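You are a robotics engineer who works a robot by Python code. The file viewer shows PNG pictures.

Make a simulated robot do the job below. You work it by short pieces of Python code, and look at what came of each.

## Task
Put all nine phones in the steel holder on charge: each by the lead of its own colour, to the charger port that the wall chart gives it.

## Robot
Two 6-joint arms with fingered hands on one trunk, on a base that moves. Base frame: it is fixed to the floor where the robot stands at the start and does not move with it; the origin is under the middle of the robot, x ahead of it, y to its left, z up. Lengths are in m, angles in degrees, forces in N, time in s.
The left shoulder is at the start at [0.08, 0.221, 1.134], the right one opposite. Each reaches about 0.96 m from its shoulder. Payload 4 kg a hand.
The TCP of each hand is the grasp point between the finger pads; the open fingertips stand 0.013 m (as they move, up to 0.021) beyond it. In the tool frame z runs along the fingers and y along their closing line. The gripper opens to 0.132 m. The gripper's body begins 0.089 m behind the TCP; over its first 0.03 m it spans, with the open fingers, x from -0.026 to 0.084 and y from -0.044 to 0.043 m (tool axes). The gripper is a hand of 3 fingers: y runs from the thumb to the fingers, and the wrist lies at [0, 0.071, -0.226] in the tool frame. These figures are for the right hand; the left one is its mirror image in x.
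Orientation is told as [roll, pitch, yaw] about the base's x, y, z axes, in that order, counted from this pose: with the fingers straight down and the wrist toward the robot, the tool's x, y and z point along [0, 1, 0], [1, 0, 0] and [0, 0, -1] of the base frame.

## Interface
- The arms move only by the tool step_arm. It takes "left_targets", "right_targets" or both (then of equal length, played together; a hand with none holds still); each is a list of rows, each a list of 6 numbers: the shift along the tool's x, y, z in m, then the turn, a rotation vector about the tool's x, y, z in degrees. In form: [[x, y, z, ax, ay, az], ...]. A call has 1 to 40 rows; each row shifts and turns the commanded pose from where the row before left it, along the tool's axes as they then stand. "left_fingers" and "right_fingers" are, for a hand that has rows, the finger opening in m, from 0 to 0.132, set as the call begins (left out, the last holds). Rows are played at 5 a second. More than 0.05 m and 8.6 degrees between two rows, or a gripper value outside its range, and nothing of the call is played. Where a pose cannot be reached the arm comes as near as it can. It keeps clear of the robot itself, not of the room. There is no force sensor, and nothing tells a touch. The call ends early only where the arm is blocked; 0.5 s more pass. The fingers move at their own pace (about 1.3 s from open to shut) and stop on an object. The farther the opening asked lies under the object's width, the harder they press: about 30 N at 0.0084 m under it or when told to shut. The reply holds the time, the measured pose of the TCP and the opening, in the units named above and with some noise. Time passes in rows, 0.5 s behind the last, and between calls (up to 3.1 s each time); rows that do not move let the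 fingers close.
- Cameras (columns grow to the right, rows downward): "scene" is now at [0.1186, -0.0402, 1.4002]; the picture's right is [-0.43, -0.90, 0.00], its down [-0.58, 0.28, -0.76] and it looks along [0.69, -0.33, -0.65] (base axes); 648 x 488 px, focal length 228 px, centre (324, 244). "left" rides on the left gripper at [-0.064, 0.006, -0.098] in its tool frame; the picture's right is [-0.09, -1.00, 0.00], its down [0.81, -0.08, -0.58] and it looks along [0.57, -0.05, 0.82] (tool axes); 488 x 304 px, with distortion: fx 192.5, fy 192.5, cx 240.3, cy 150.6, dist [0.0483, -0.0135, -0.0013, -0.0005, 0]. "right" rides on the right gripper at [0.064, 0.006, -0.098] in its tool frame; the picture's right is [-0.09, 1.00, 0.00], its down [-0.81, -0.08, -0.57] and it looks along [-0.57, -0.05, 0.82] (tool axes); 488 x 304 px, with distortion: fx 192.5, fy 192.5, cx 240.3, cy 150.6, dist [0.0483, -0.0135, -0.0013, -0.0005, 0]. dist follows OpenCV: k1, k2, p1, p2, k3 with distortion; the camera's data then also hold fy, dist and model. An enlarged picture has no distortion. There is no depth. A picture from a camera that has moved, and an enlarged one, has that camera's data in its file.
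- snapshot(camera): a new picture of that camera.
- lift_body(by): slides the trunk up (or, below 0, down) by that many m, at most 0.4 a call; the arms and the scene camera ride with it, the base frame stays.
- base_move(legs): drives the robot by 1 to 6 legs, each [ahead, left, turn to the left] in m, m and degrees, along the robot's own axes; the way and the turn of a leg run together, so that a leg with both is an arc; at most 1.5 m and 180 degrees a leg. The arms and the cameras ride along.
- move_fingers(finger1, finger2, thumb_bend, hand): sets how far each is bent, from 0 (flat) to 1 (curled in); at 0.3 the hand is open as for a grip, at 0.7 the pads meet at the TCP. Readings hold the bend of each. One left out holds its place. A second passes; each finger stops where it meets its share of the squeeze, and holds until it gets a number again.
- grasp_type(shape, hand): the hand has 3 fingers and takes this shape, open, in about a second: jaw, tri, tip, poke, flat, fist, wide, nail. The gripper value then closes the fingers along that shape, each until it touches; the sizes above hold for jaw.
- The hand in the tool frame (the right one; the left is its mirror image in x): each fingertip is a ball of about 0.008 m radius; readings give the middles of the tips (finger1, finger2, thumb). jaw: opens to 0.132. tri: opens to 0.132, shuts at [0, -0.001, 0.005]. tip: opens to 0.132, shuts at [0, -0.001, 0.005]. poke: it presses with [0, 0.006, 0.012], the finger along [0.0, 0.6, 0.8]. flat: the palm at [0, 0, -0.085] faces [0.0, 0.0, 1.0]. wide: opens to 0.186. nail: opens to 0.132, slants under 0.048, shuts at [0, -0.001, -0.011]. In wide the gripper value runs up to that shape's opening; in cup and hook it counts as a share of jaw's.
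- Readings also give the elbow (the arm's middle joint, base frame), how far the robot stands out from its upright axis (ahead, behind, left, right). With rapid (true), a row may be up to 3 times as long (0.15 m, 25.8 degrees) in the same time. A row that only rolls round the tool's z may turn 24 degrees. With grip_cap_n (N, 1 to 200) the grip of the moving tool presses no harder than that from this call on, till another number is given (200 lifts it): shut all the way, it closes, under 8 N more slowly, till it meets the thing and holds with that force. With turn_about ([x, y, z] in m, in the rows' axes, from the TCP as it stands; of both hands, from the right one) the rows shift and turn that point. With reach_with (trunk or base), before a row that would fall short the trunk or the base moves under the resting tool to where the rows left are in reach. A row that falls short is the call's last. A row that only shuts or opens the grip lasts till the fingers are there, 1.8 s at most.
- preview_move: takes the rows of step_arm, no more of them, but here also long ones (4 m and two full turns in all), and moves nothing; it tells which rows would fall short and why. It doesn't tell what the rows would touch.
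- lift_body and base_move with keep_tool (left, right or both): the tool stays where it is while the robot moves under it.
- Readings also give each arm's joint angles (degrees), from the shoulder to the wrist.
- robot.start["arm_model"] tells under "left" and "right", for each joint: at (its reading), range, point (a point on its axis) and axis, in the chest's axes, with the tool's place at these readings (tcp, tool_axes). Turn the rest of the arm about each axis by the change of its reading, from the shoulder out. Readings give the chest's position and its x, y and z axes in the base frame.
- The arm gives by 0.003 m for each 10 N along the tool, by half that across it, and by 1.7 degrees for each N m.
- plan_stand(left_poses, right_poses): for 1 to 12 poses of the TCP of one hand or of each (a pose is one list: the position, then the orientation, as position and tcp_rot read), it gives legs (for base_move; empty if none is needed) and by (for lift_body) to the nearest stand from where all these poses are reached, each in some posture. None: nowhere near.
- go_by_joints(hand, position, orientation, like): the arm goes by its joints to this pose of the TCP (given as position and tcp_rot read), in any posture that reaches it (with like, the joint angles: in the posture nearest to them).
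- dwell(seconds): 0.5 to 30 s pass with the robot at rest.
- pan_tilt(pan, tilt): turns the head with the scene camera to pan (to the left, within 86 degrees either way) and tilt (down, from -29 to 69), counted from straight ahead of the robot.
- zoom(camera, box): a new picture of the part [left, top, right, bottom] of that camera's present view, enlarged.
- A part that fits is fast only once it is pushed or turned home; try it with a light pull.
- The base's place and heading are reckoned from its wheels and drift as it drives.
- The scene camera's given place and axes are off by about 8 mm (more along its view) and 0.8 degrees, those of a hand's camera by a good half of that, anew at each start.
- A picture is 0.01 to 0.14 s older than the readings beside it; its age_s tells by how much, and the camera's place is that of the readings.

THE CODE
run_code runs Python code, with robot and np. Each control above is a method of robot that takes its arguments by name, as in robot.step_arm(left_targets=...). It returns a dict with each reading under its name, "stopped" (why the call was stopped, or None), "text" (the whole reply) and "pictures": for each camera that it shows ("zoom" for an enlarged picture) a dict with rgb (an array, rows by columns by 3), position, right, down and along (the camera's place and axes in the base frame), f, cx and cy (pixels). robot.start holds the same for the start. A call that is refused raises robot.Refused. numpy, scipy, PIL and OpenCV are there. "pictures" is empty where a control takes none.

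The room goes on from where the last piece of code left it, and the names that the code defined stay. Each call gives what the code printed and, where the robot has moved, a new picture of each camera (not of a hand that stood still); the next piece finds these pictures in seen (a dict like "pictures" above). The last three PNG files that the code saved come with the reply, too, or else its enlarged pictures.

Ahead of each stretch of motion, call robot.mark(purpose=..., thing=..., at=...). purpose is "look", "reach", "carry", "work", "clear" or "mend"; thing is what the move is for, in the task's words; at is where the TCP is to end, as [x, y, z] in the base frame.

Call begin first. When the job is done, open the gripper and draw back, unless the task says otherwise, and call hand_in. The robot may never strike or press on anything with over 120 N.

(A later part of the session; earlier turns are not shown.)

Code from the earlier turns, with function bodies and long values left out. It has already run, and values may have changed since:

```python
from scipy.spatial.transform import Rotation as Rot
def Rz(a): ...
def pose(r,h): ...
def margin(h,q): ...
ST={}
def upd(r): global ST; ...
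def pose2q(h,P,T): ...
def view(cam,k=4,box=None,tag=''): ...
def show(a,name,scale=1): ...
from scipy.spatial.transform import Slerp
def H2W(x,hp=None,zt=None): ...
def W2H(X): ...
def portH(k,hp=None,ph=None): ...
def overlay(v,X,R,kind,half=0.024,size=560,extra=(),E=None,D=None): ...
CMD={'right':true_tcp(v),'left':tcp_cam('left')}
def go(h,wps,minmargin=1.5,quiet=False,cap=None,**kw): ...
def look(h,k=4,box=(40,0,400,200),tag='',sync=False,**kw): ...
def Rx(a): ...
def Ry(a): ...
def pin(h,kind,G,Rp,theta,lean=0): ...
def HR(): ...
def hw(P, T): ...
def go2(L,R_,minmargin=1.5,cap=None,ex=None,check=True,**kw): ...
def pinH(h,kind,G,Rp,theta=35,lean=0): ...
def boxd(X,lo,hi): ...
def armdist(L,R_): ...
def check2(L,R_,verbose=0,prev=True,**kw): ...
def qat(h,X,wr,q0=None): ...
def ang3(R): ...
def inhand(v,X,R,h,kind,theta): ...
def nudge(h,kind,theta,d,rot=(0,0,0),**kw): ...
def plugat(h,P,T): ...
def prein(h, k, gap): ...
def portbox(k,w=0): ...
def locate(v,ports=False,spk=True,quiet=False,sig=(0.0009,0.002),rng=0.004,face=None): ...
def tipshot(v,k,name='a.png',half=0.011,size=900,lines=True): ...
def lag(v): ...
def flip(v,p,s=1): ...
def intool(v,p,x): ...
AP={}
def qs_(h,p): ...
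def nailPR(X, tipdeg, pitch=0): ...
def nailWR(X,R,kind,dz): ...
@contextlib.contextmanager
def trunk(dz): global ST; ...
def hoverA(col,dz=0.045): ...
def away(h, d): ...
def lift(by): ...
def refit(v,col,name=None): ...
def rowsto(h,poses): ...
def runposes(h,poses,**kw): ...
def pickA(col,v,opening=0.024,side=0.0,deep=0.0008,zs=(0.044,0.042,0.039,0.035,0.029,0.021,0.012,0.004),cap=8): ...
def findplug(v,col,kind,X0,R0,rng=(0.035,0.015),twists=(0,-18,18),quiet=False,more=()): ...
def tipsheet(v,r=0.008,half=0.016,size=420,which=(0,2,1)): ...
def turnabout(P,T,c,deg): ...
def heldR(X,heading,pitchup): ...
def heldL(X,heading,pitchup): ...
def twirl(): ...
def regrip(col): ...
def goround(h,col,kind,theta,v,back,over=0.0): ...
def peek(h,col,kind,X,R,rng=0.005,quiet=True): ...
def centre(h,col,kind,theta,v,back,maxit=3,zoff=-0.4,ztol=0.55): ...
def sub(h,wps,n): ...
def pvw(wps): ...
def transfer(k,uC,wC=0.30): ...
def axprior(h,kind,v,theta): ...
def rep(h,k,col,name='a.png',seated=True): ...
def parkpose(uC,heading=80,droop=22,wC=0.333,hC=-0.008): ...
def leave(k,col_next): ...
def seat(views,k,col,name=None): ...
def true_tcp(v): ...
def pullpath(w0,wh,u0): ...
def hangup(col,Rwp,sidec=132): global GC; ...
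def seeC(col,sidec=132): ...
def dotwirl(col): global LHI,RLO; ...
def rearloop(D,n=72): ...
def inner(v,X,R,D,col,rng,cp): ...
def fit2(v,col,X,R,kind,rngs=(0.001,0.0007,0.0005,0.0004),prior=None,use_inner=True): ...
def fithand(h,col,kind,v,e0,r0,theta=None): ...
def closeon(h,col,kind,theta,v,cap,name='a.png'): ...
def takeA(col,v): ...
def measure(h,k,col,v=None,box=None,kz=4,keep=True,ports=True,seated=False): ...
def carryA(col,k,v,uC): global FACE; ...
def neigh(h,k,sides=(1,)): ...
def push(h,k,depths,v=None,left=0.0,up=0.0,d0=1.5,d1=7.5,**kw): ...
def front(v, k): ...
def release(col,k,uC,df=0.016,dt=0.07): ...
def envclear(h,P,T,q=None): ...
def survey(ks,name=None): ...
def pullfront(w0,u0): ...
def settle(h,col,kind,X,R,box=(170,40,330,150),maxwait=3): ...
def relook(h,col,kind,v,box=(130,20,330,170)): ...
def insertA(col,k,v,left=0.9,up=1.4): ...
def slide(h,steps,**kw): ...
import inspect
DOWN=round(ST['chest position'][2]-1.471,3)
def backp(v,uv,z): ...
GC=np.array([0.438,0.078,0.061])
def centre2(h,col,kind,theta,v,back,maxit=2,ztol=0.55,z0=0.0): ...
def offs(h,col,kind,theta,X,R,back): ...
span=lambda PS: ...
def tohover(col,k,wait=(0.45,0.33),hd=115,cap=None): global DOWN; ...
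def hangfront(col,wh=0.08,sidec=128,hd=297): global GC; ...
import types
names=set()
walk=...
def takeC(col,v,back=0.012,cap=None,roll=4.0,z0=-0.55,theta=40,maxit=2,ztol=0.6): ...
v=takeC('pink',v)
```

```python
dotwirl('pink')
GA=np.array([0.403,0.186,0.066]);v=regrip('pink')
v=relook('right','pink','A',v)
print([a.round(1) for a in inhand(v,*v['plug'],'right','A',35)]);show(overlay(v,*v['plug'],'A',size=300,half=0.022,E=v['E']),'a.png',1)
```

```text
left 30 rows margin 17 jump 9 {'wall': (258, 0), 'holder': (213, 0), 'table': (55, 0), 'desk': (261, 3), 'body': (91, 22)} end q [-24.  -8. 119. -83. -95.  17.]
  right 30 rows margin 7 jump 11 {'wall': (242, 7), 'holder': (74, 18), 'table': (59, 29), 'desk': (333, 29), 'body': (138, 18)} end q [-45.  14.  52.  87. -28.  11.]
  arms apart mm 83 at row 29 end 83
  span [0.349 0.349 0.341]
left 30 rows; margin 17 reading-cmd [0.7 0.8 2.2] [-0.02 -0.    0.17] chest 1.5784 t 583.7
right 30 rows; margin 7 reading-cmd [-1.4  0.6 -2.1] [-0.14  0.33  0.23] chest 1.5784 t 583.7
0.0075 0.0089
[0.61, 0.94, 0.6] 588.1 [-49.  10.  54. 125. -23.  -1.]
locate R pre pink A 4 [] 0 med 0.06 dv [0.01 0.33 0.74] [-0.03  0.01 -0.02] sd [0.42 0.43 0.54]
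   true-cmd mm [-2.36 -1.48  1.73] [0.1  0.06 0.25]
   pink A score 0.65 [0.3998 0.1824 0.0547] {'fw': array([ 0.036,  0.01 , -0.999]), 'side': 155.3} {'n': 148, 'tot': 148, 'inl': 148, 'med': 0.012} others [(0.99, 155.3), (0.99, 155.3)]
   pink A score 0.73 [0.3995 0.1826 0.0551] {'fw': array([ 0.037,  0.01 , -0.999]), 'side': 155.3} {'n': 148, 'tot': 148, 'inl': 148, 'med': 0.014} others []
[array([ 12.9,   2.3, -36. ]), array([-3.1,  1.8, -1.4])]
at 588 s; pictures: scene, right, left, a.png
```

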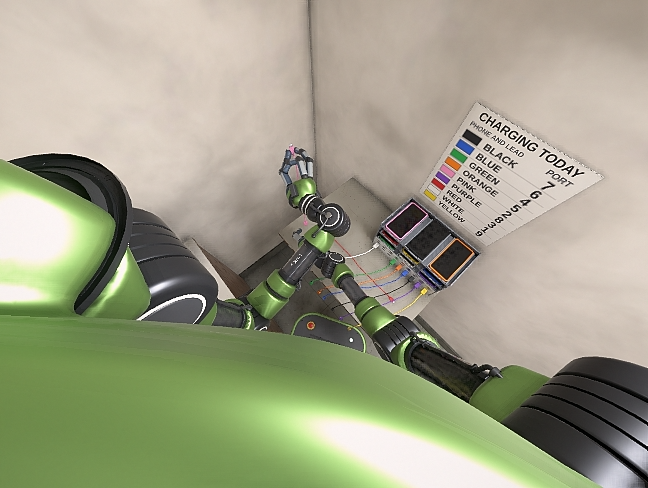

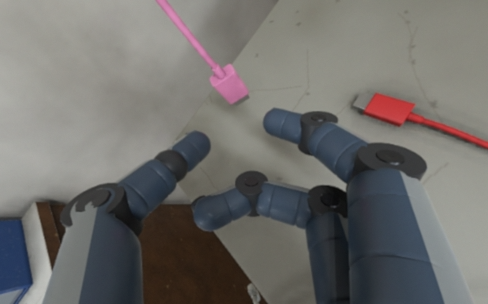

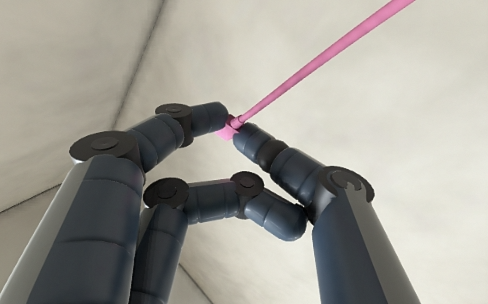

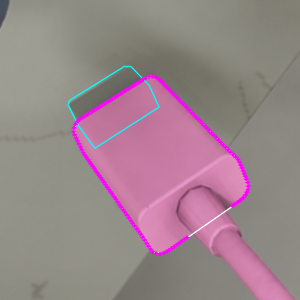

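```python
vP=takeA('pink',v)
print('neighbour clearance finger/thumb',neigh('right','p2'))
CMD['right']=true_tcp(vP);L,R_=transfer('p2',0.29);PS=check2(L,R_,v=0.033,w=6.5,mode='hyb',prev=True);print(span(PS).round(2))
c,Rc=plugat('left',*L[-1]);print(np.linalg.norm(c-Rc[:,0]*0.028-H2W(portH('p2')+[0,0.032,0])))
```

```text
pink A score 0.73 [0.4005 0.182  0.0546] {'fw': array([ 0.027,  0.015, -1.   ]), 'side': 155.4} {'n': 126, 'tot': 126, 'inl': 126, 'med': 0.023} others []
   off [ 0.93 -0.58  0.7 ] [-0.2 -0.7 -0.1]
closed [0.66, 1.0, 0.7] 0.0119 t 590.8
   in hand [array([18.4,  2.4,  0.2]), array([-2.9, -0.2,  0.8])] balls [[-17.7, 12.6, 0.0], [-18.0, -14.5, 0.0]] {'n': 54, 'tot': 54, 'inl': 54, 'inner': 18, 'bias': 0.16}
neighbour clearance finger/thumb [-1.0, -3.4]
  left 26 rows margin 9 jump 6 {'wall': (347, 0), 'holder': (225, 25), 'table': (79, 25), 'desk': (278, 2), 'body': (64, 12)} end q [  -0.   -5.   94.   29. -106.   95.]
  right 26 rows margin 10 jump 8 {'wall': (226, 25), 'holder': (31, 25), 'table': (30, 25), 'desk': (320, 0), 'body': (112, 14)} end q [ -34.    7.   70.  -25. -102.   13.]
  arms apart mm 78 at row 25 end 78
   ['every row is in reach']
[0.34 0.32 0.29 0.26 0.24 0.23 0.22 0.22 0.21 0.21 0.21 0.21 0.21 0.22 0.22 0.23 0.23 0.24 0.25 0.26 0.27 0.28 0.28 0.29 0.29 0.29]
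0.30979832178350497
at 591 s; pictures: scene, right, a.png
```

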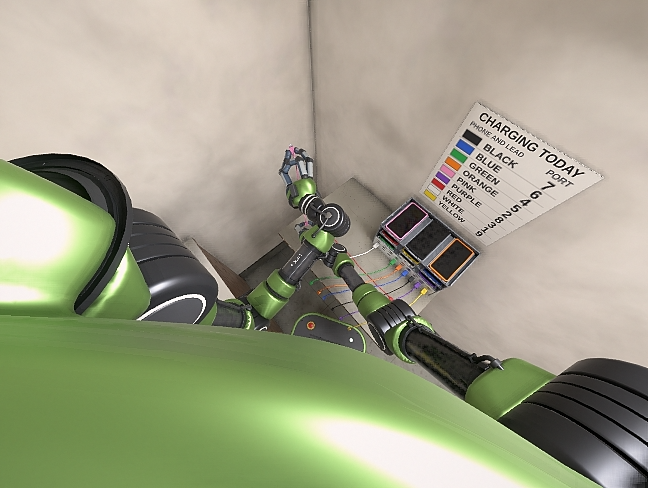

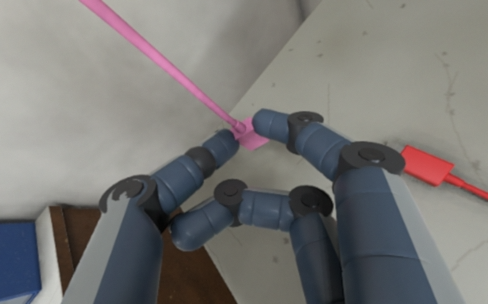

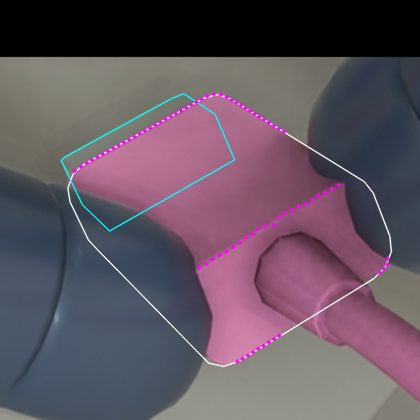

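```python
v=carryA('pink','p2',vP,0.29)
X,R=v['plug'];show(np.hstack([overlay(v,X,R,'A',half=0.02,size=480,E=v['E'],extra=[portbox('p2')]),tipshot(v,'p2',size=480,lines=False)]),'a.png',1)
```

```text
left 26 rows margin 9 jump 6 {'wall': (347, 0), 'holder': (225, 25), 'table': (79, 25), 'desk': (278, 2), 'body': (64, 12)} end q [  -0.   -5.   94.   29. -106.   95.]
  right 26 rows margin 10 jump 8 {'wall': (226, 25), 'holder': (31, 25), 'table': (30, 25), 'desk': (320, 0), 'body': (112, 14)} end q [ -34.    7.   70.  -25. -102.   13.]
  arms apart mm 78 at row 25 end 78
  span at home 0.31
left 26 rows; margin 9 reading-cmd [1.3 0.1 0.3] [-0.05  0.23 -0.13] chest 1.5784 t 596.6
right 26 rows; margin 10 reading-cmd [ 0.5 -1.2  0.5] [ 0.01 -0.01  0.23] chest 1.5784 t 596.6
0.0075 0.0118
   tip in/left/up [-16.26  -0.92   0.63] ang [ 0.5 -0.9 -0.5] | slip [ 0.7 -0.5 -0.4] [ 0.6 -0.9 -0.7] lag [ 0.91  0.38 -0.95] n 51 52 22 loc sd [0.09 0.16 0.09]
at 597 s; pictures: scene, right, left, a.png
```

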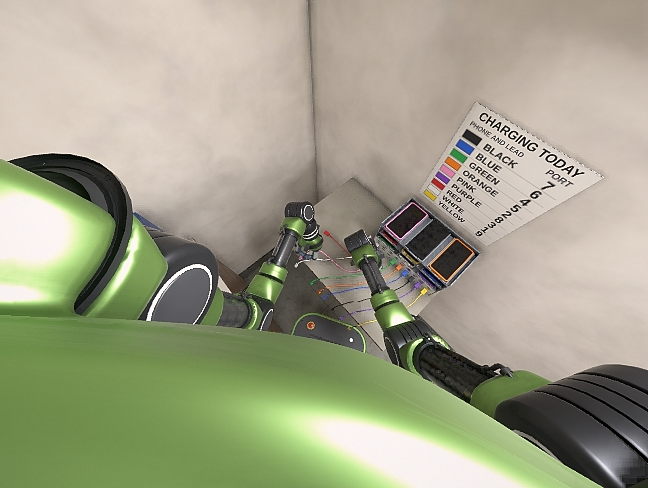

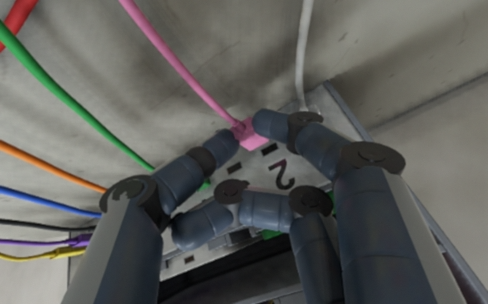

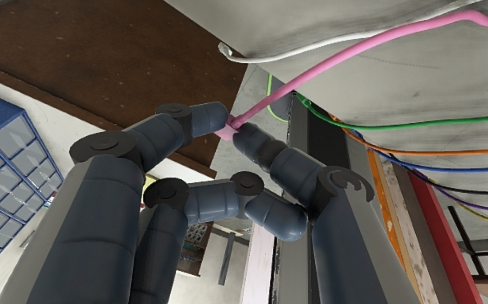

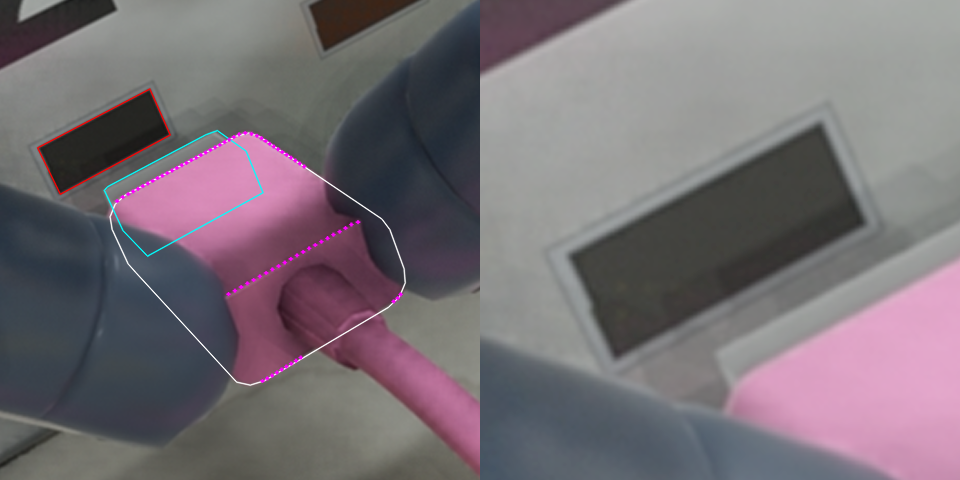

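```python
v=insertA('pink','p2',v)
```

```text
tip in/left/up [-1.56  0.49 -1.15] ang [-0.1 -0.3 -0.1] | slip [-0.1 -0.   0. ] [-0.1  0.1 -0.1] lag [-1.01 -0.51  1.34] n 52 52 22 loc sd [0.07 0.11 0.08]
   tip in/left/up [ 4.93 -0.13  0.24] ang [1.  1.8 1.4] | slip [-0.2 -0.5 -1.2] [1.  1.4 1.3] lag [ 4.32  0.79 -0.42] n 49 53 23 loc sd [0.08 0.11 0.1 ]
   balls [[-18.0, 13.8, 1.1], [-18.4, -13.8, 1.1]] t 599.6
   front 2.69
slide [ 4.6  0.5 -0.6] 
   tip in/left/up [8.75 0.13 0.18] ang [1.5 0.2 0.9] | slip [-0.4 -0.1  0.8] [ 0.4 -1.8 -0.5] lag [4.65 0.78 0.02] n 51 56 25 loc sd [0.08 0.13 0.13]
   balls [[-17.7, 13.8, 0.8], [-17.8, -13.8, 1.0]] t 600.5
   front 4.1
slide [-6.  -1.  -0.5] 
   tip in/left/up [8.98 0.09 0.14] ang [ 1.5 -0.   0.7] | slip [ 1.1  0.1 -0.1] [-0.   0.1 -0.1] lag [-0.41 -0.13 -0.48] n 48 52 23 loc sd [0.08 0.13 0.13]
   balls [[-18.8, 13.7, 0.9], [-19.2, -13.5, 1.2]] t 601.5
   front after pull 4.14
at 601 s; pictures: scene, right, a.png
```

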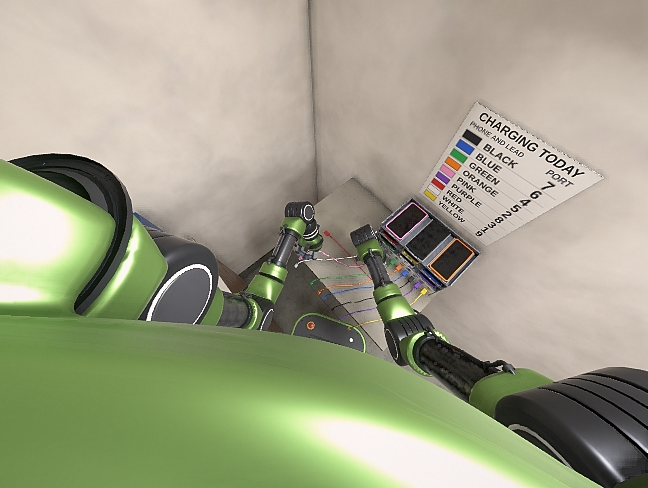

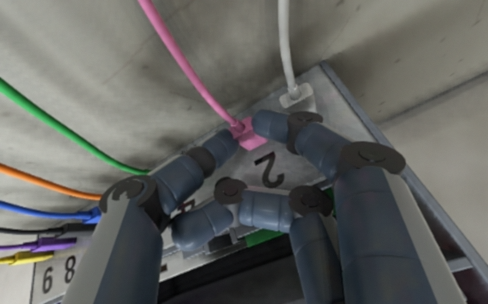

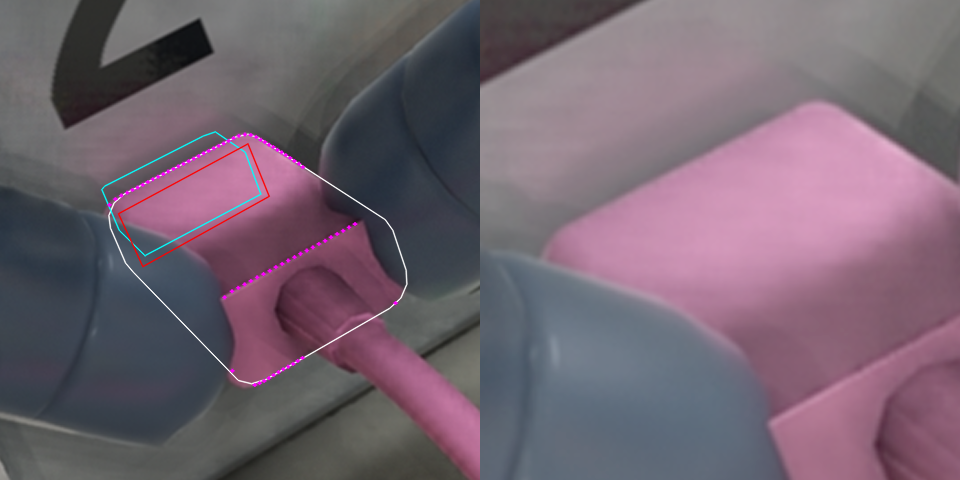

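```python
release('pink','p2',0.28)
vs=view('scene',4,(270,200,450,340),'all');show(vs['rgb'],'a.png',1.1)
print(W2H(AP['red'][0]),ang3(AP['red'][1]))
```

```text
[0.66, 1.0, 0.7] [0.65, 1.0, 0.63] [[0.0122, 0.0164, 0.0047], [-0.0001, -0.0214, 0.0038]]
  left 7 rows margin 10 jump 7 {'wall': (381, 0), 'holder': (232, 0), 'table': (13, 6), 'desk': (228, 6), 'body': (68, 4)} end q [ 10. -14.  88.  34. -90.  71.]
  right 7 rows margin 8 jump 2 {'wall': (202, 0), 'holder': (7, 0), 'table': (34, 0), 'desk': (462, 6), 'body': (192, 6)} end q [ -32.    7.   76.  -26. -107.    7.]
  arms apart mm 104 at row 0 end 170
left 7 rows; margin 10 reading-cmd [-0.2 -1.1 -1.4] [-0.02 -0.08 -0.08] chest 1.5789 t 604.7
right 7 rows; margin 8 reading-cmd [-0.   0.7 -0.4] [ 0.18 -0.27 -0.11] chest 1.5789 t 604.7
[0.3387 0.1235 0.0041] {'fw': array([ 1.   , -0.026,  0.   ]), 'side': 0.0}
at 606 s; pictures: scene, right, left, a.png
```

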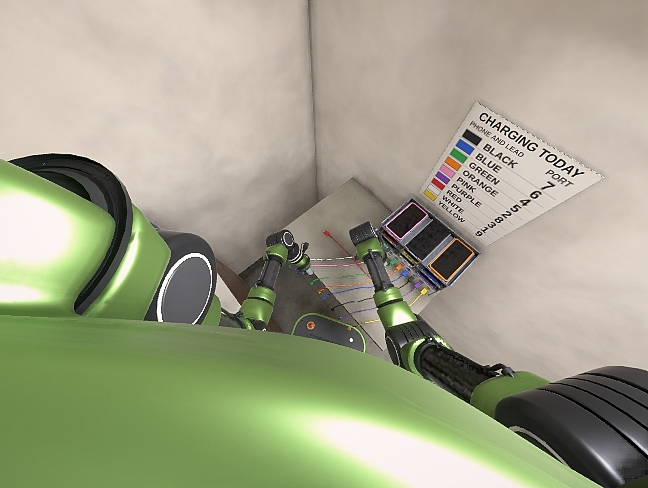

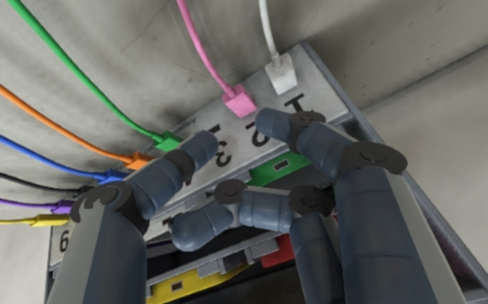

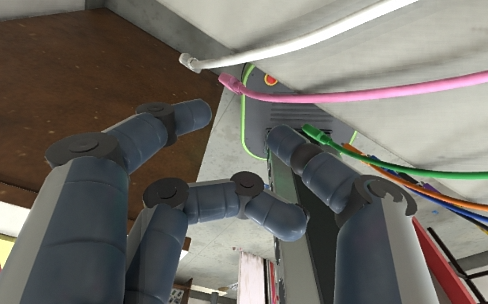

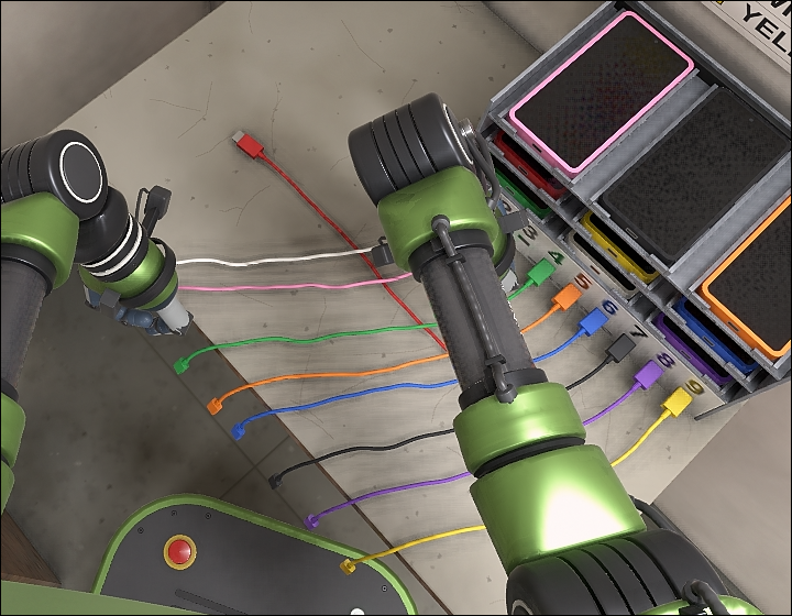

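```python
def tohover(col,k,wait=(0.45,0.33),hd=115,cap=None,wv=0.255):
    global DOWN
    DOWN=round(ST['chest position'][2]-1.471,3)
    LWp=hw(*pinH('left','C',[*wait,0.15+DOWN],Rz(hd)@Ry(75),40));u=W2H(CMD['left'][0])[0]
    L=[away('left',(0.012,-0.006,0.06)),qat('left',(0.25+u*0.5,wv,0.155),(48,-98,72),[10,-10,110]),LWp];R_=leave(k,col)[1:]
    PS=check2(L,R_,v=0.04,w=8,mode='hyb',prev=False);assert min(armdist(a,b) for a,b in zip(PS['left'],PS['right']))>0.04
    robot.mark(purpose='reach',thing=col+' lead, charger-end plug',at=nailWR(*AP[col],'A',0)[0].round(3).tolist())
    go2(L,R_,v=0.04,w=8,mode='hyb',cap=cap)
    upd(robot.grasp_type(shape='nail',hand='right'))
    lift(-DOWN)
    v=look('right',4,(100,40,380,230),f'R over {col} A');refit(v,col);return v
v=tohover('red','p2',wait=(0.46,0.335),wv=0.31)
survey([('p1','white'),('p2','pink')],'a.png')
```

```text
left 20 rows margin 11 jump 4 {'wall': (430, 3), 'holder': (275, 2), 'table': (15, 0), 'desk': (233, 0), 'body': (56, 6)} end q [  52.  -13.  123.   67. -104.   71.]
  right 20 rows margin 9 jump 7 {'wall': (216, 0), 'holder': (21, 0), 'table': (67, 0), 'desk': (430, 5), 'body': (129, 5)} end q [-47.  31.  59. -40. -82. -98.]
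  arms apart mm 103 at row 19 end 103
left 20 rows; margin 11 reading-cmd [ 0.4 -0.4  1.8] [ 0.06 -0.03 -0.3 ] chest 1.5787 t 611.3
right 20 rows; margin 9 reading-cmd [ 0.2 -1.6 -0.4] [-0.09  0.11  0.05] chest 1.5787 t 611.3
lift -0.108 got -0.105 chest 1.4737 stopped None t 614.2
locate R over red A 14 [] 0 med 0.04 dv [-1.77 -0.81  0.66] [0.05 0.05 0.01] sd [0.15 0.15 0.08]
   true-cmd mm [-0.57 -1.63 -3.14] [ 0.13  0.08 -0.  ]
red [0.3257 0.1251 0.0041] 7.1 {'n': 154, 'tot': 154, 'inl': 150, 'med': 0.007}
  seat p1 white gap/left/up [0.06 0.28 0.03] [6.1 0.3 0.6] {'n': 152, 'tot': 152, 'inl': 109, 'med': 0.095}
  seat p2 pink gap/left/up [-0.31 -0.06  0.01] [ 0.5 -2.5  0.7] {'n': 154, 'tot': 154, 'inl': 154, 'med': 0.032}
at 614 s; pictures: scene, right, left, a.png
```

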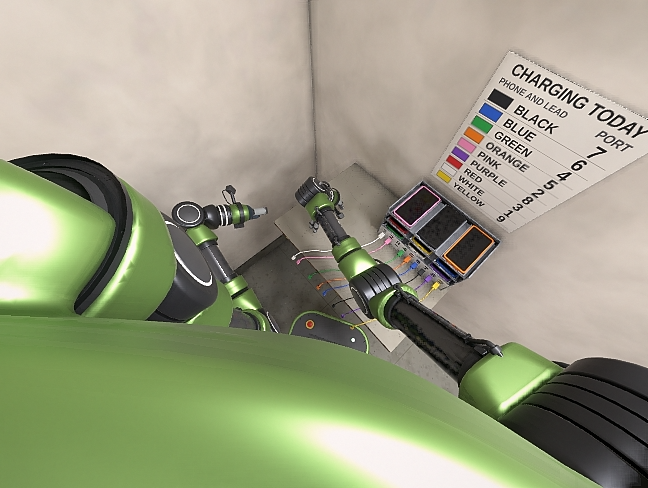

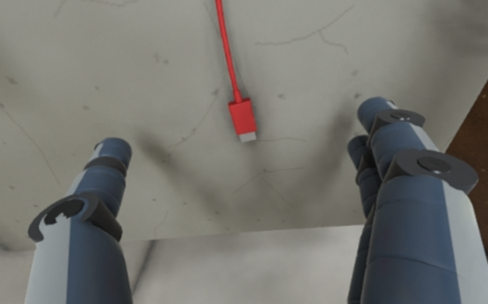

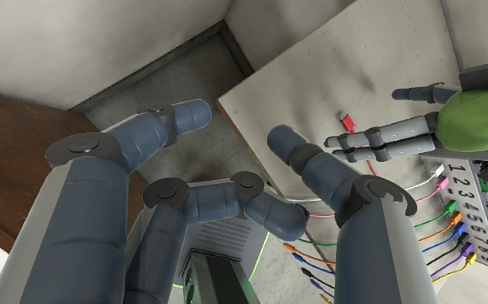

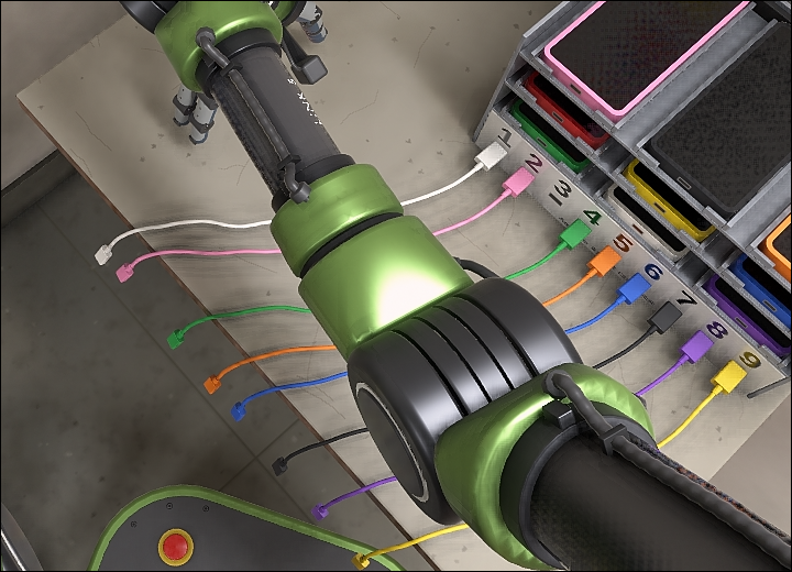

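```python
def pickA(col,v,opening=0.024,side=0.0,deep=0.0008,zs=(0.044,0.042,0.039,0.035,0.029,0.021,0.012,0.004),cap=8):
    if v is not None: CMD['right']=true_tcp(v)
    X,R=AP[col];X=X+R[:,1]*side;box=[183,100,305,176]
    ps=[nailWR(X,R,'A',z) for z in list(zs)+[-deep]];sl=Slerp([0,1],Rot.from_matrix([CMD['right'][1],ps[0][1]]))
    for i in range(3): ps[i]=(ps[i][0],sl((i+1)/4).as_matrix())
    runposes('right',ps,right_fingers=opening,grip_cap_n=cap)
    upd(robot.step_arm(right_targets=[[0]*6],right_fingers=0.0,grip_cap_n=cap));print('shut',ST['right_gripper_width'],ST['right_fingertips'])
    v1=view('right',4,box,'shut')
    robot.mark(purpose='carry',thing=col+' lead',at=H2W(np.array([0.44,0.09,0.45])).round(3).tolist())
    P,T=CMD['right'];runposes('right',[(P+[0,0,z/1000],T) for z in (1.5,2.5,3.3,4,4.7,5.4,6.1,6.8,7.6,8.6,10,13,18)]);print('up',ST['right_gripper_width'],ST['right_fingertips'],ST['t'])
    v3=view('right',4,box,'up')
    show(np.hstack([a['rgb'][::-1,::-1][:300,:480] for a in(v1,v3)]),'a.png',1.3);return v3
print(margin('right',pose2q('right',*nailWR(*AP['red'],'A',0))))
v3=pickA('red',v)
```

```text
26.708848238374685
shut 0.0116 [[0.0116, 0.0133, -0.0116], [-0.012, 0.0135, -0.0105], [-0.0003, -0.0144, -0.0111]]
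up 0.0082 [[0.0117, 0.0117, -0.0105], [-0.0122, 0.0121, -0.0106], [-0.0003, -0.0124, -0.0132]] 620.7
at 621 s; pictures: scene, right, a.png
```

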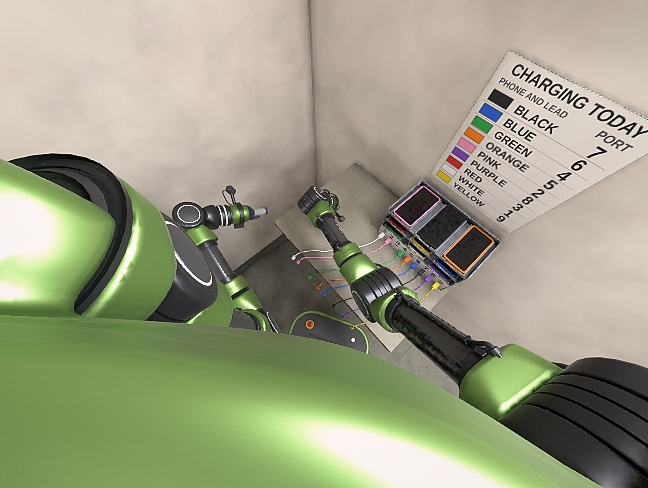

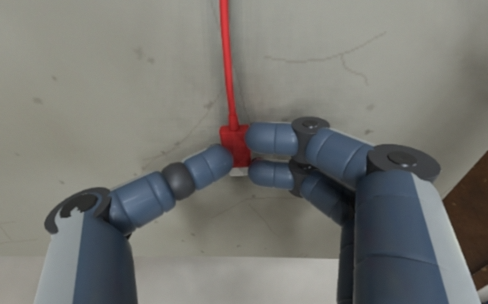

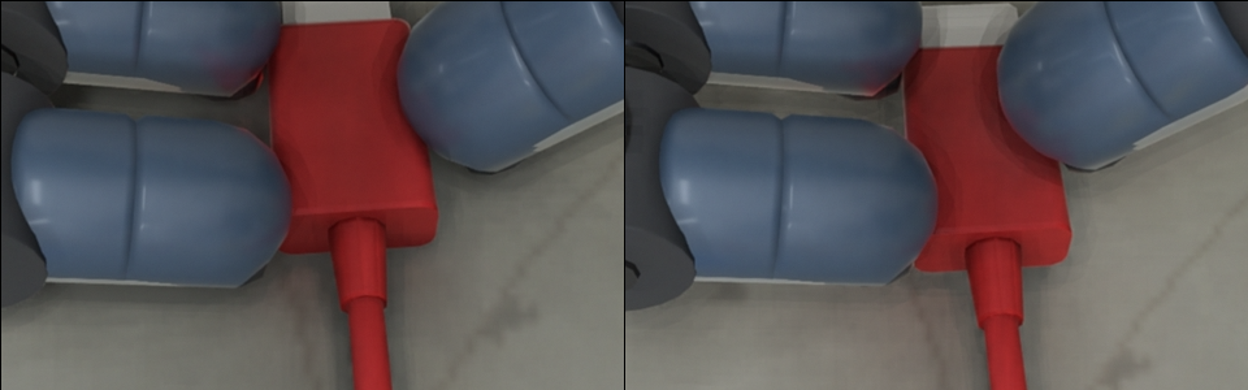

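```python
Rwp=[hw(*nailPR([0.41,0.128,0.04],3,15)),hw(*nailPR([0.50,0.125,0.12],357,38)),hw(*nailPR([0.51,0.122,0.23],352,60)),hw(*nailPR([0.44,0.115,0.343],335,86))]
PS=check2(None,Rwp,v=0.026,w=6,mode='hyb',g=(0,0,-0.007))
assert min(armdist(a,b) for a,b in zip(PS['left'],PS['right']))>0.045
go2(None,Rwp,v=0.026,w=6,mode='hyb',g=(0,0,-0.007),minmargin=3);print(ST['right_gripper_width'])
vs=view('scene',4,(270,170,450,330),'all');show(vs['rgb'],'a.png',1.1)
```

```text
right 20 rows margin 15 jump 7 {'wall': (262, 0), 'holder': (140, 0), 'table': (23, 0), 'desk': (389, 19), 'body': (219, 19)} end q [-54.  20.  90. -75. -63. -27.]
  arms apart mm 85 at row 5 end 126
   ['every row is in reach']
right 20 rows; margin 15 reading-cmd [ 0.9 -0.1 -1.6] [ 0.02 -0.36 -0.07] chest 1.4737 t 625.4
0.0081
at 626 s; pictures: scene, right, a.png
```

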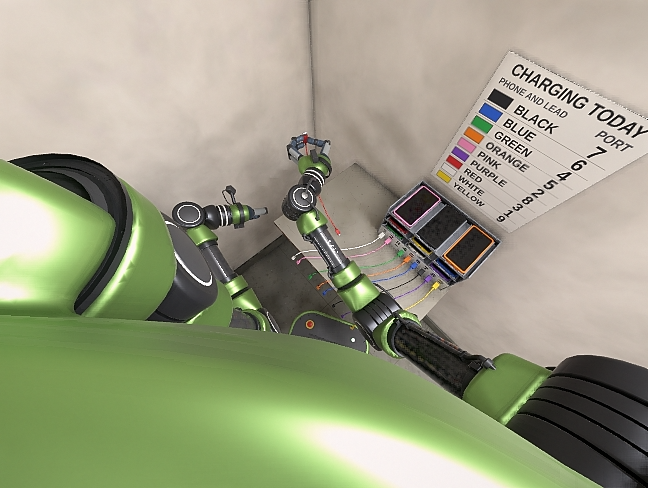

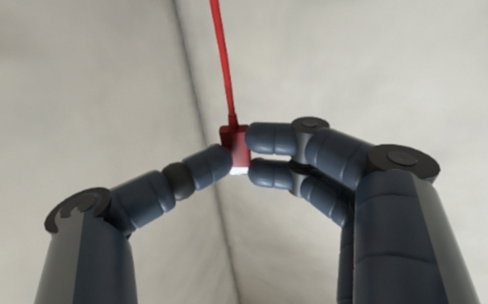

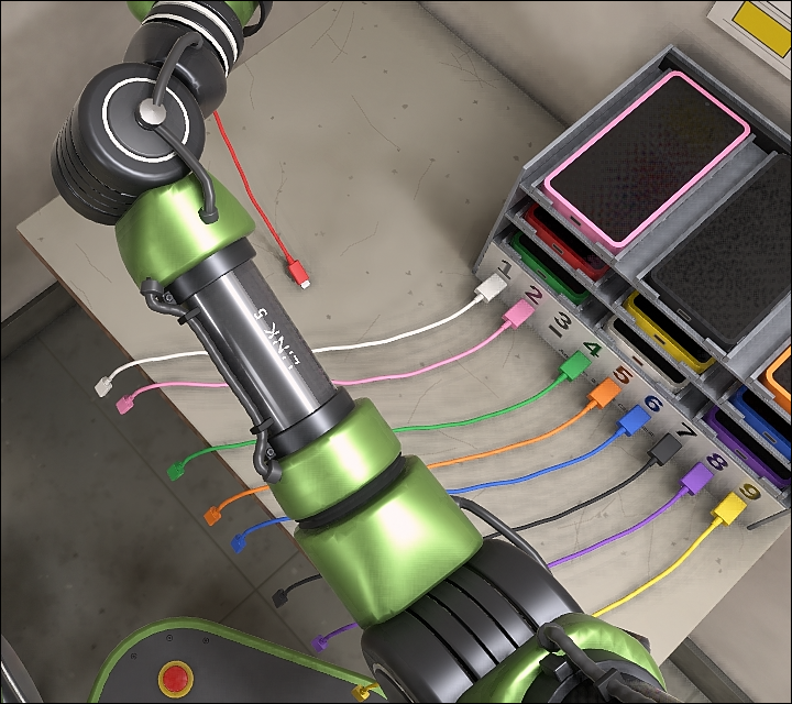

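```python
hangfront('red',0.08,125,297);v=seeC('red',125)
v=relook('left','red','C',v,box=(160,30,330,140))
```

```text
lift 0.106 got 0.1036 chest 1.5773 stopped None t 627.4
  left 15 rows margin 13 jump 6 {'wall': (284, 14), 'holder': (212, 14), 'table': (51, 14), 'desk': (251, 10), 'body': (65, 7)} end q [  8.  -6.  74.  95. -37.  29.]
  right 15 rows margin 13 jump 7 {'wall': (262, 8), 'holder': (298, 0), 'table': (315, 0), 'desk': (459, 2), 'body': (220, 0)} end q [ -58.   41.   56.  -90. -102.   -8.]
  arms apart mm 95 at row 4 end 112
left 15 rows; margin 13 reading-cmd [ 1.  -1.5  2.1] [0.17 0.25 0.03] chest 1.5762 t 632.0
right 15 rows; margin 13 reading-cmd [0.9 1.6 0.1] [-0.09 -0.04 -0.17] chest 1.5762 t 632.0
0.0067 [0.436 0.077 0.06 ]
locate L pre red C 12 [] 0 med 0.05 dv [ 0.32 -1.47 -0.81] [0.03 0.23 0.11] sd [0.19 0.19 0.19]
   true-cmd mm [ 0.84 -1.71  1.19] [-0.14  0.3  -0.08]
   red C score 0.5 [0.4272 0.0678 0.0466] {'fw': array([-0.003, -0.036, -0.999]), 'side': 117.2} {'n': 67, 'tot': 114, 'inl': 67, 'med': 0.013} others [(0.55, 116.9), (0.31, 116.4)]
[array([ 14.5,  12.2, -39.1]), array([7.7, 1.7, 0.9])]
   red C score 0.66 [0.4272 0.0675 0.0462] {'fw': array([-0.001, -0.026, -1.   ]), 'side': 117.8} {'n': 113, 'tot': 113, 'inl': 113, 'med': 0.01} others []
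at 635 s; pictures: scene, right, left, a.png
```

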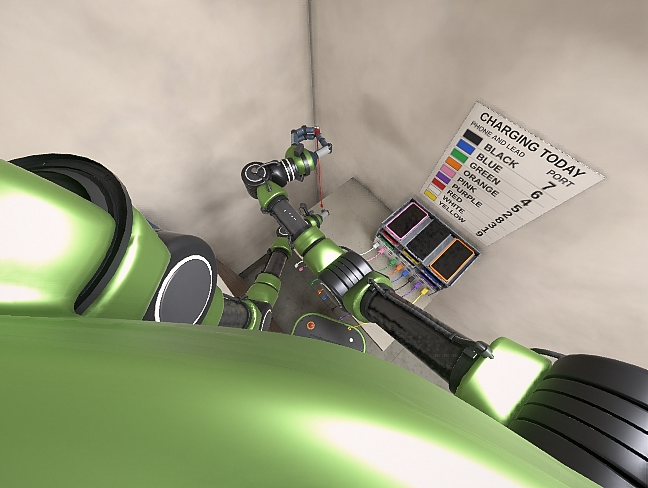

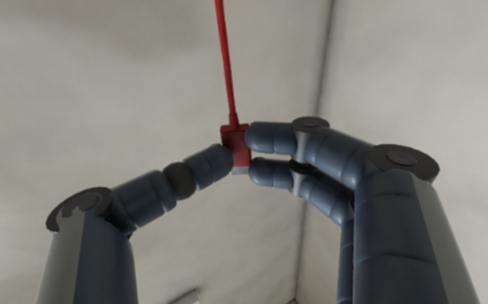

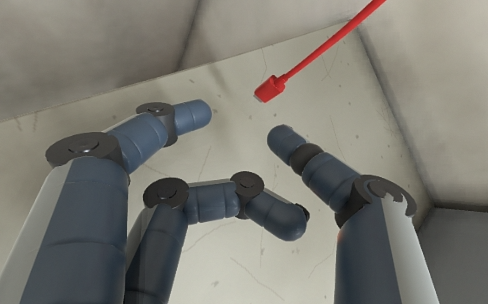

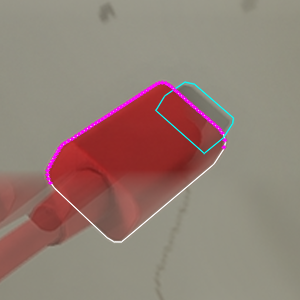

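```python
v=relook('left','red','C',v,box=(210,50,332,126))
v=takeC('red',v,back=0.011,z0=-0.9);print(ST['right_gripper_width'])
```

```text
red C score 0.64 [0.4271 0.0672 0.0458] {'fw': array([-0.002, -0.027, -1.   ]), 'side': 117.7} {'n': 113, 'tot': 113, 'inl': 113, 'med': 0.01} others []
   t 636.5 off [ 0.54 -4.69  2.22] z to line 0.54 [-4.8 -0.2 -0.7]
   t 637.2 off [ 0.51 -0.6  -0.47] z to line -0.69 [-4.7 -0.  -0.5]
closed [0.67, 1.0, 0.71] 0.0085 t 638.5
   in hand [array([11.9, -2.7,  1.1]), array([ 3.8,  0.1, -0.5])] balls [[-10.5, -10.5, -0.1], [-11.8, 13.6, -0.5]] {'n': 36, 'tot': 44, 'inl': 32, 'inner': 19, 'bias': -0.0}
0.0069
at 638 s; pictures: scene, left, a.png
```

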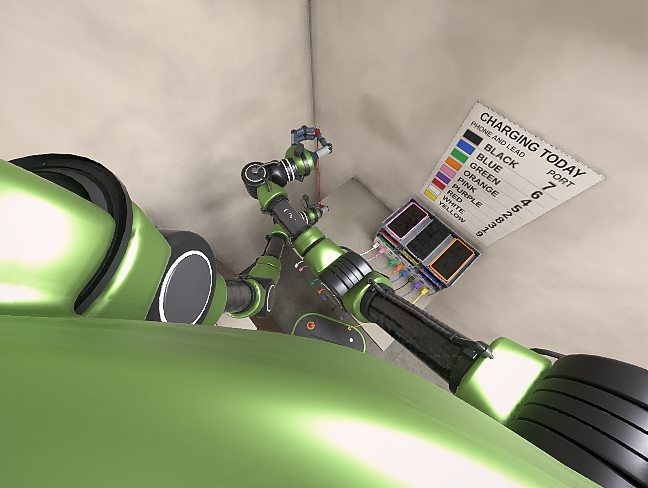

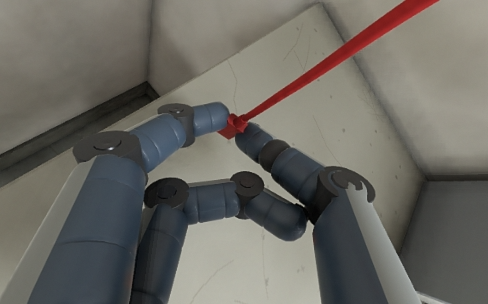

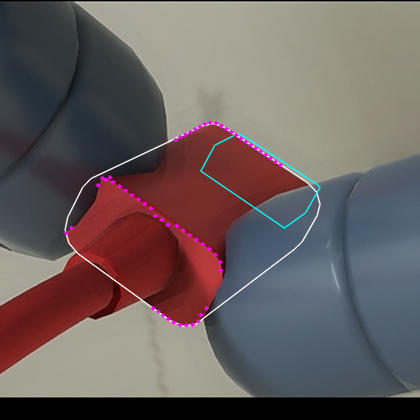

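```python
dotwirl('red')
GA=np.array([0.402,0.185,0.066]);v=regrip('red')
v=relook('right','red','A',v)
print([a.round(1) for a in inhand(v,*v['plug'],'right','A',35)]);show(overlay(v,*v['plug'],'A',size=300,half=0.022,E=v['E']),'a.png',1)
```

```text
left 28 rows margin 17 jump 8 {'wall': (265, 0), 'holder': (225, 0), 'table': (52, 0), 'desk': (261, 2), 'body': (92, 21)} end q [-24.  -9. 120. -84. -92.  14.]
  right 28 rows margin 14 jump 10 {'wall': (244, 13), 'holder': (75, 17), 'table': (59, 27), 'desk': (333, 27), 'body': (138, 17)} end q [-45.  14.  53.  86. -28.  12.]
  arms apart mm 87 at row 27 end 87
  span [0.347 0.347 0.341]
left 28 rows; margin 17 reading-cmd [-2.4  2.6 -0.5] [ 0.03 -0.36 -0.09] chest 1.5774 t 645.0
right 28 rows; margin 14 reading-cmd [2.1 2.3 0.2] [-0.14 -0.03 -0.27] chest 1.5774 t 645.0
0.0084 0.0063
[0.61, 0.94, 0.6] 649.4 [-49.   9.  55. 124. -23.   1.]
locate R pre red A 4 [] 0 med 0.05 dv [ 0.13 -0.45 -0.66] [ 0.06  0.05 -0.04] sd [0.43 0.44 0.53]
   true-cmd mm [1.91 1.1  1.21] [-0.35 -0.15 -0.09]
   red A score 0.69 [0.4029 0.1868 0.0511] {'fw': array([ 0.052,  0.014, -0.999]), 'side': 154.6} {'n': 141, 'tot': 141, 'inl': 141, 'med': 0.014} others [(0.99, 154.6), (0.99, 154.6)]
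   red A score 0.71 [0.4032 0.1866 0.0508] {'fw': array([ 0.054,  0.014, -0.998]), 'side': 154.6} {'n': 141, 'tot': 141, 'inl': 141, 'med': 0.012} others []
[array([ 16.4,  -0.1, -35. ]), array([-2.7,  2.1, -2.3])]
at 649 s; pictures: scene, right, left, a.png
```

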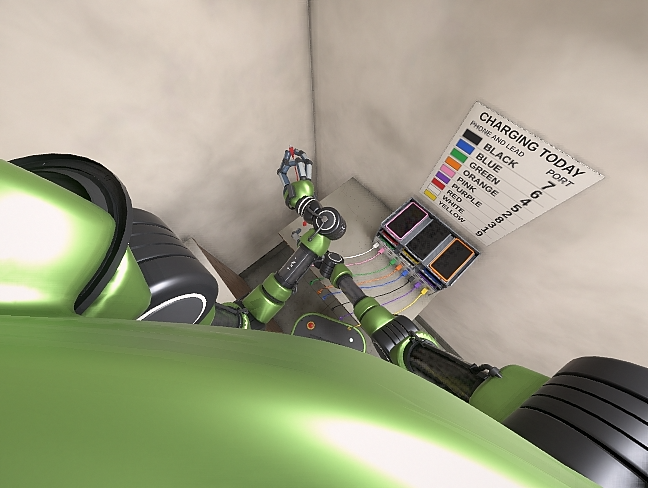

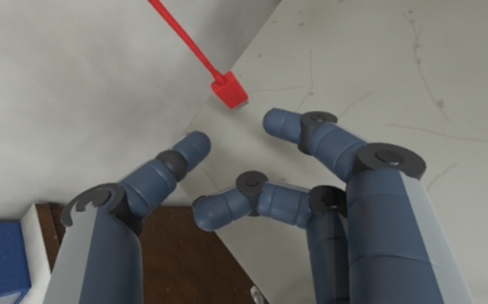

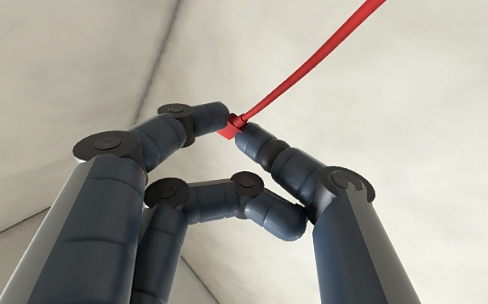

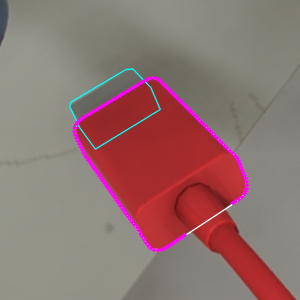

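```python
def neigh2(h,k,depth=0.009,rc=2.0):
    P,T=prein(h,k,-depth);ft=np.array(ST[h+'_fingertips']);Rp=HR()@Rz(-90);O=H2W(portH(k));out=[]
    for tip,d,sg in((ft[0],np.array([0,0.75,-0.66]),1),(ft[2],np.array([0,-0.62,-0.79]),-1)):
        pts=np.array([(P+T@(tip+d*s)-O)@Rp for s in np.arange(0,0.03,0.001)])*1000;out.append(round(float((boxd(pts,(-24,sg*33-7.9+rc,-4.15+rc),(0,sg*33+7.9-rc,4.15-rc))-rc-8).min()),1))
    return out
BK=0.0198
v=goround('right','red','A',35,v,BK,-0.0017)
v=centre('right','red','A',35,v,BK,zoff=-1.9,ztol=0.7,maxit=2)
e,r=inhand(v,*v['plug'],'right','A',35);print(e)
assert 18.3<e[0]<21.0
vP=closeon('right','red','A',35,v,cap=None);print(neigh2('right','p3'),neigh2('right','p3',0.004))
```

```text
red A score 0.63 [0.4026 0.1864 0.0517] {'fw': array([ 0.056,  0.015, -0.998]), 'side': 154.2} {'n': 123, 'tot': 123, 'inl': 123, 'med': 0.024} others []
   off [-0.87  0.09  0.99] [0.3 0.3 0.2]
   off [-1.56  0.1  -0.49] [0.3 0.3 0.2]
[18.2427  0.0974 -2.3885]
Traceback (most recent call last):
  File "code239", line 10, in <module>
    assert 18.3<e[0]<21.0
           ^^^^^^^^^^^^^^
AssertionError
at 652 s; pictures: scene, right, 2543_zoom.png, 2545_zoom.png
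```

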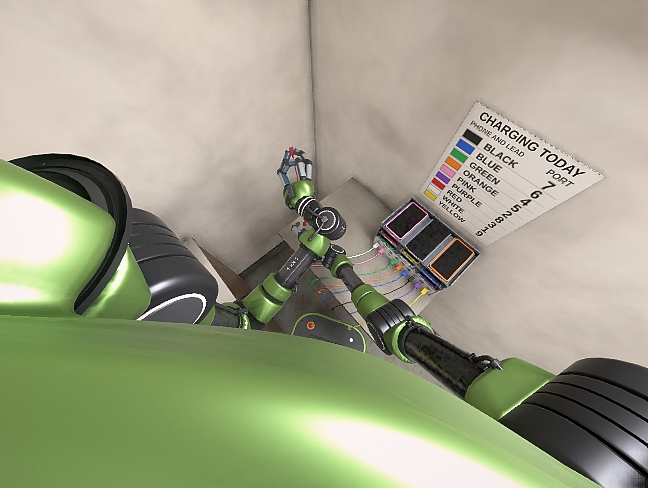

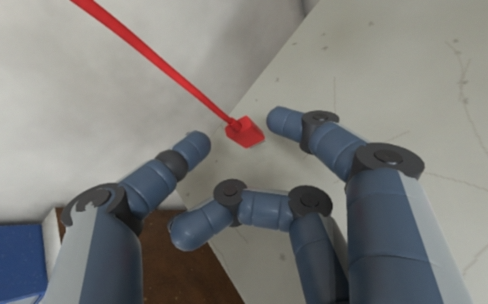

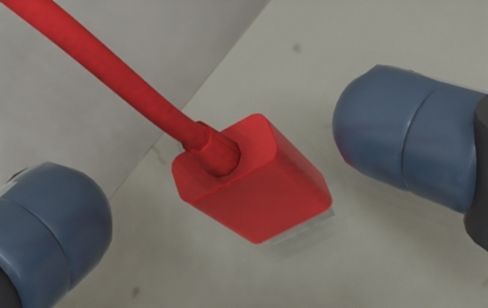

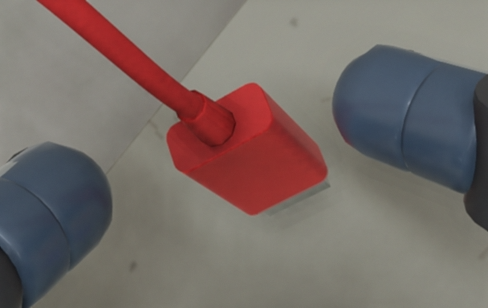

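```python
nudge('right','A',35,(-1.6,0,-0.3),quiet=True)
v=offs('right','red','A',35,*v['plug'],0.0);e=v['e']
if 18.8<e[0]<21.2 and -2.8<e[2]<-1.1:
    vP=closeon('right','red','A',35,v,cap=None);print(neigh2('right','p3'),neigh2('right','p3',0.004))
else: show(overlay(v,*v['plug'],'A',size=300,half=0.022,E=v['E']),'a.png',1)
```

```text
t 652.7 off [19.8  -0.21 -2.62] z to line -2.56 [0.3 0.4 0.2]
closed [0.73, 1.0, 0.75] 0.0 t 653.8
   in hand [array([19.9,  1.3, -1.4]), array([0.3, 0.4, 0.2])] balls [[-25.6, 3.6, 1.6], [-18.8, -6.0, 7.4]] {'n': 0, 'tot': 5, 'inl': 0, 'inner': 0, 'bias': None}
[7.1, 8.5] [8.8, 9.7]
at 655 s; pictures: scene, right, a.png
```

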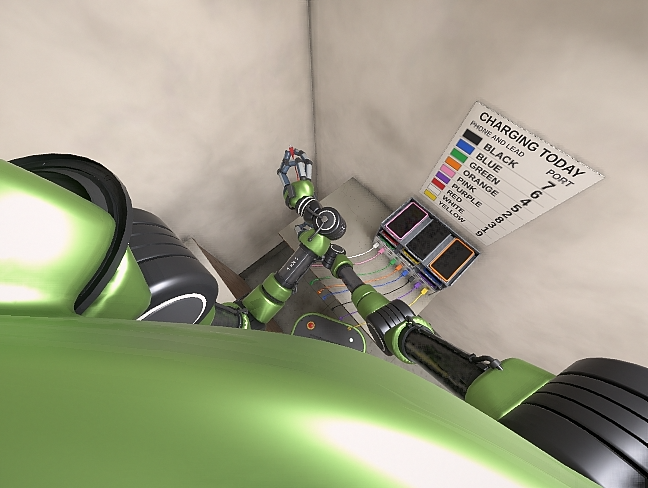

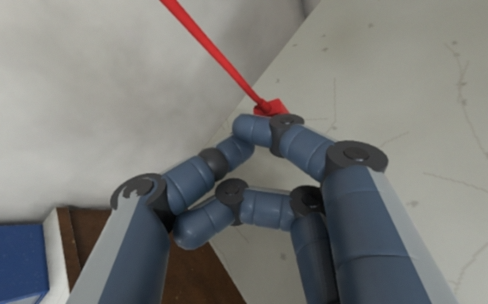

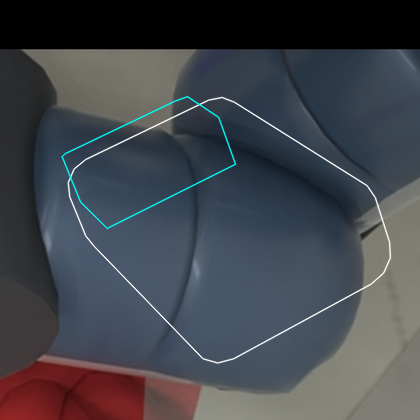

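```python
robot.mark(purpose='mend',thing='red lead, charger-end plug pinched anew',at=CMD['right'][0].round(3).tolist())
X,R=v['plug']
upd(robot.move_fingers(finger1=0.6,thumb_bend=0.6,hand='right'));upd(robot.dwell(seconds=1.0))
v=view('right',4,[183,80,305,156],'R round red');locate(v,quiet=True);findplug(v,'red','A',X,R,rng=(0.008,0.012),twists=(0,))
v=offs('right','red','A',35,*v['plug'],0.0);print(ST['left_gripper_width'],ST['right_bend'])
show(overlay(v,*v['plug'],'A',size=400,half=0.03,E=v['E']),'a.png',1)
```

```text
red A score 0.57 [0.4033 0.1785 0.0522] {'fw': array([ 0.053, -0.011, -0.999]), 'side': 155.3} {'n': 89, 'tot': 89, 'inl': 89, 'med': 0.029} others []
   t 658.7 off [20.1   7.84 -6.57] z to line -8.73 [-0.7  0.7  1.6]
0.0084 [0.6, 1.0, 0.6]
at 659 s; pictures: scene, right, a.png
```

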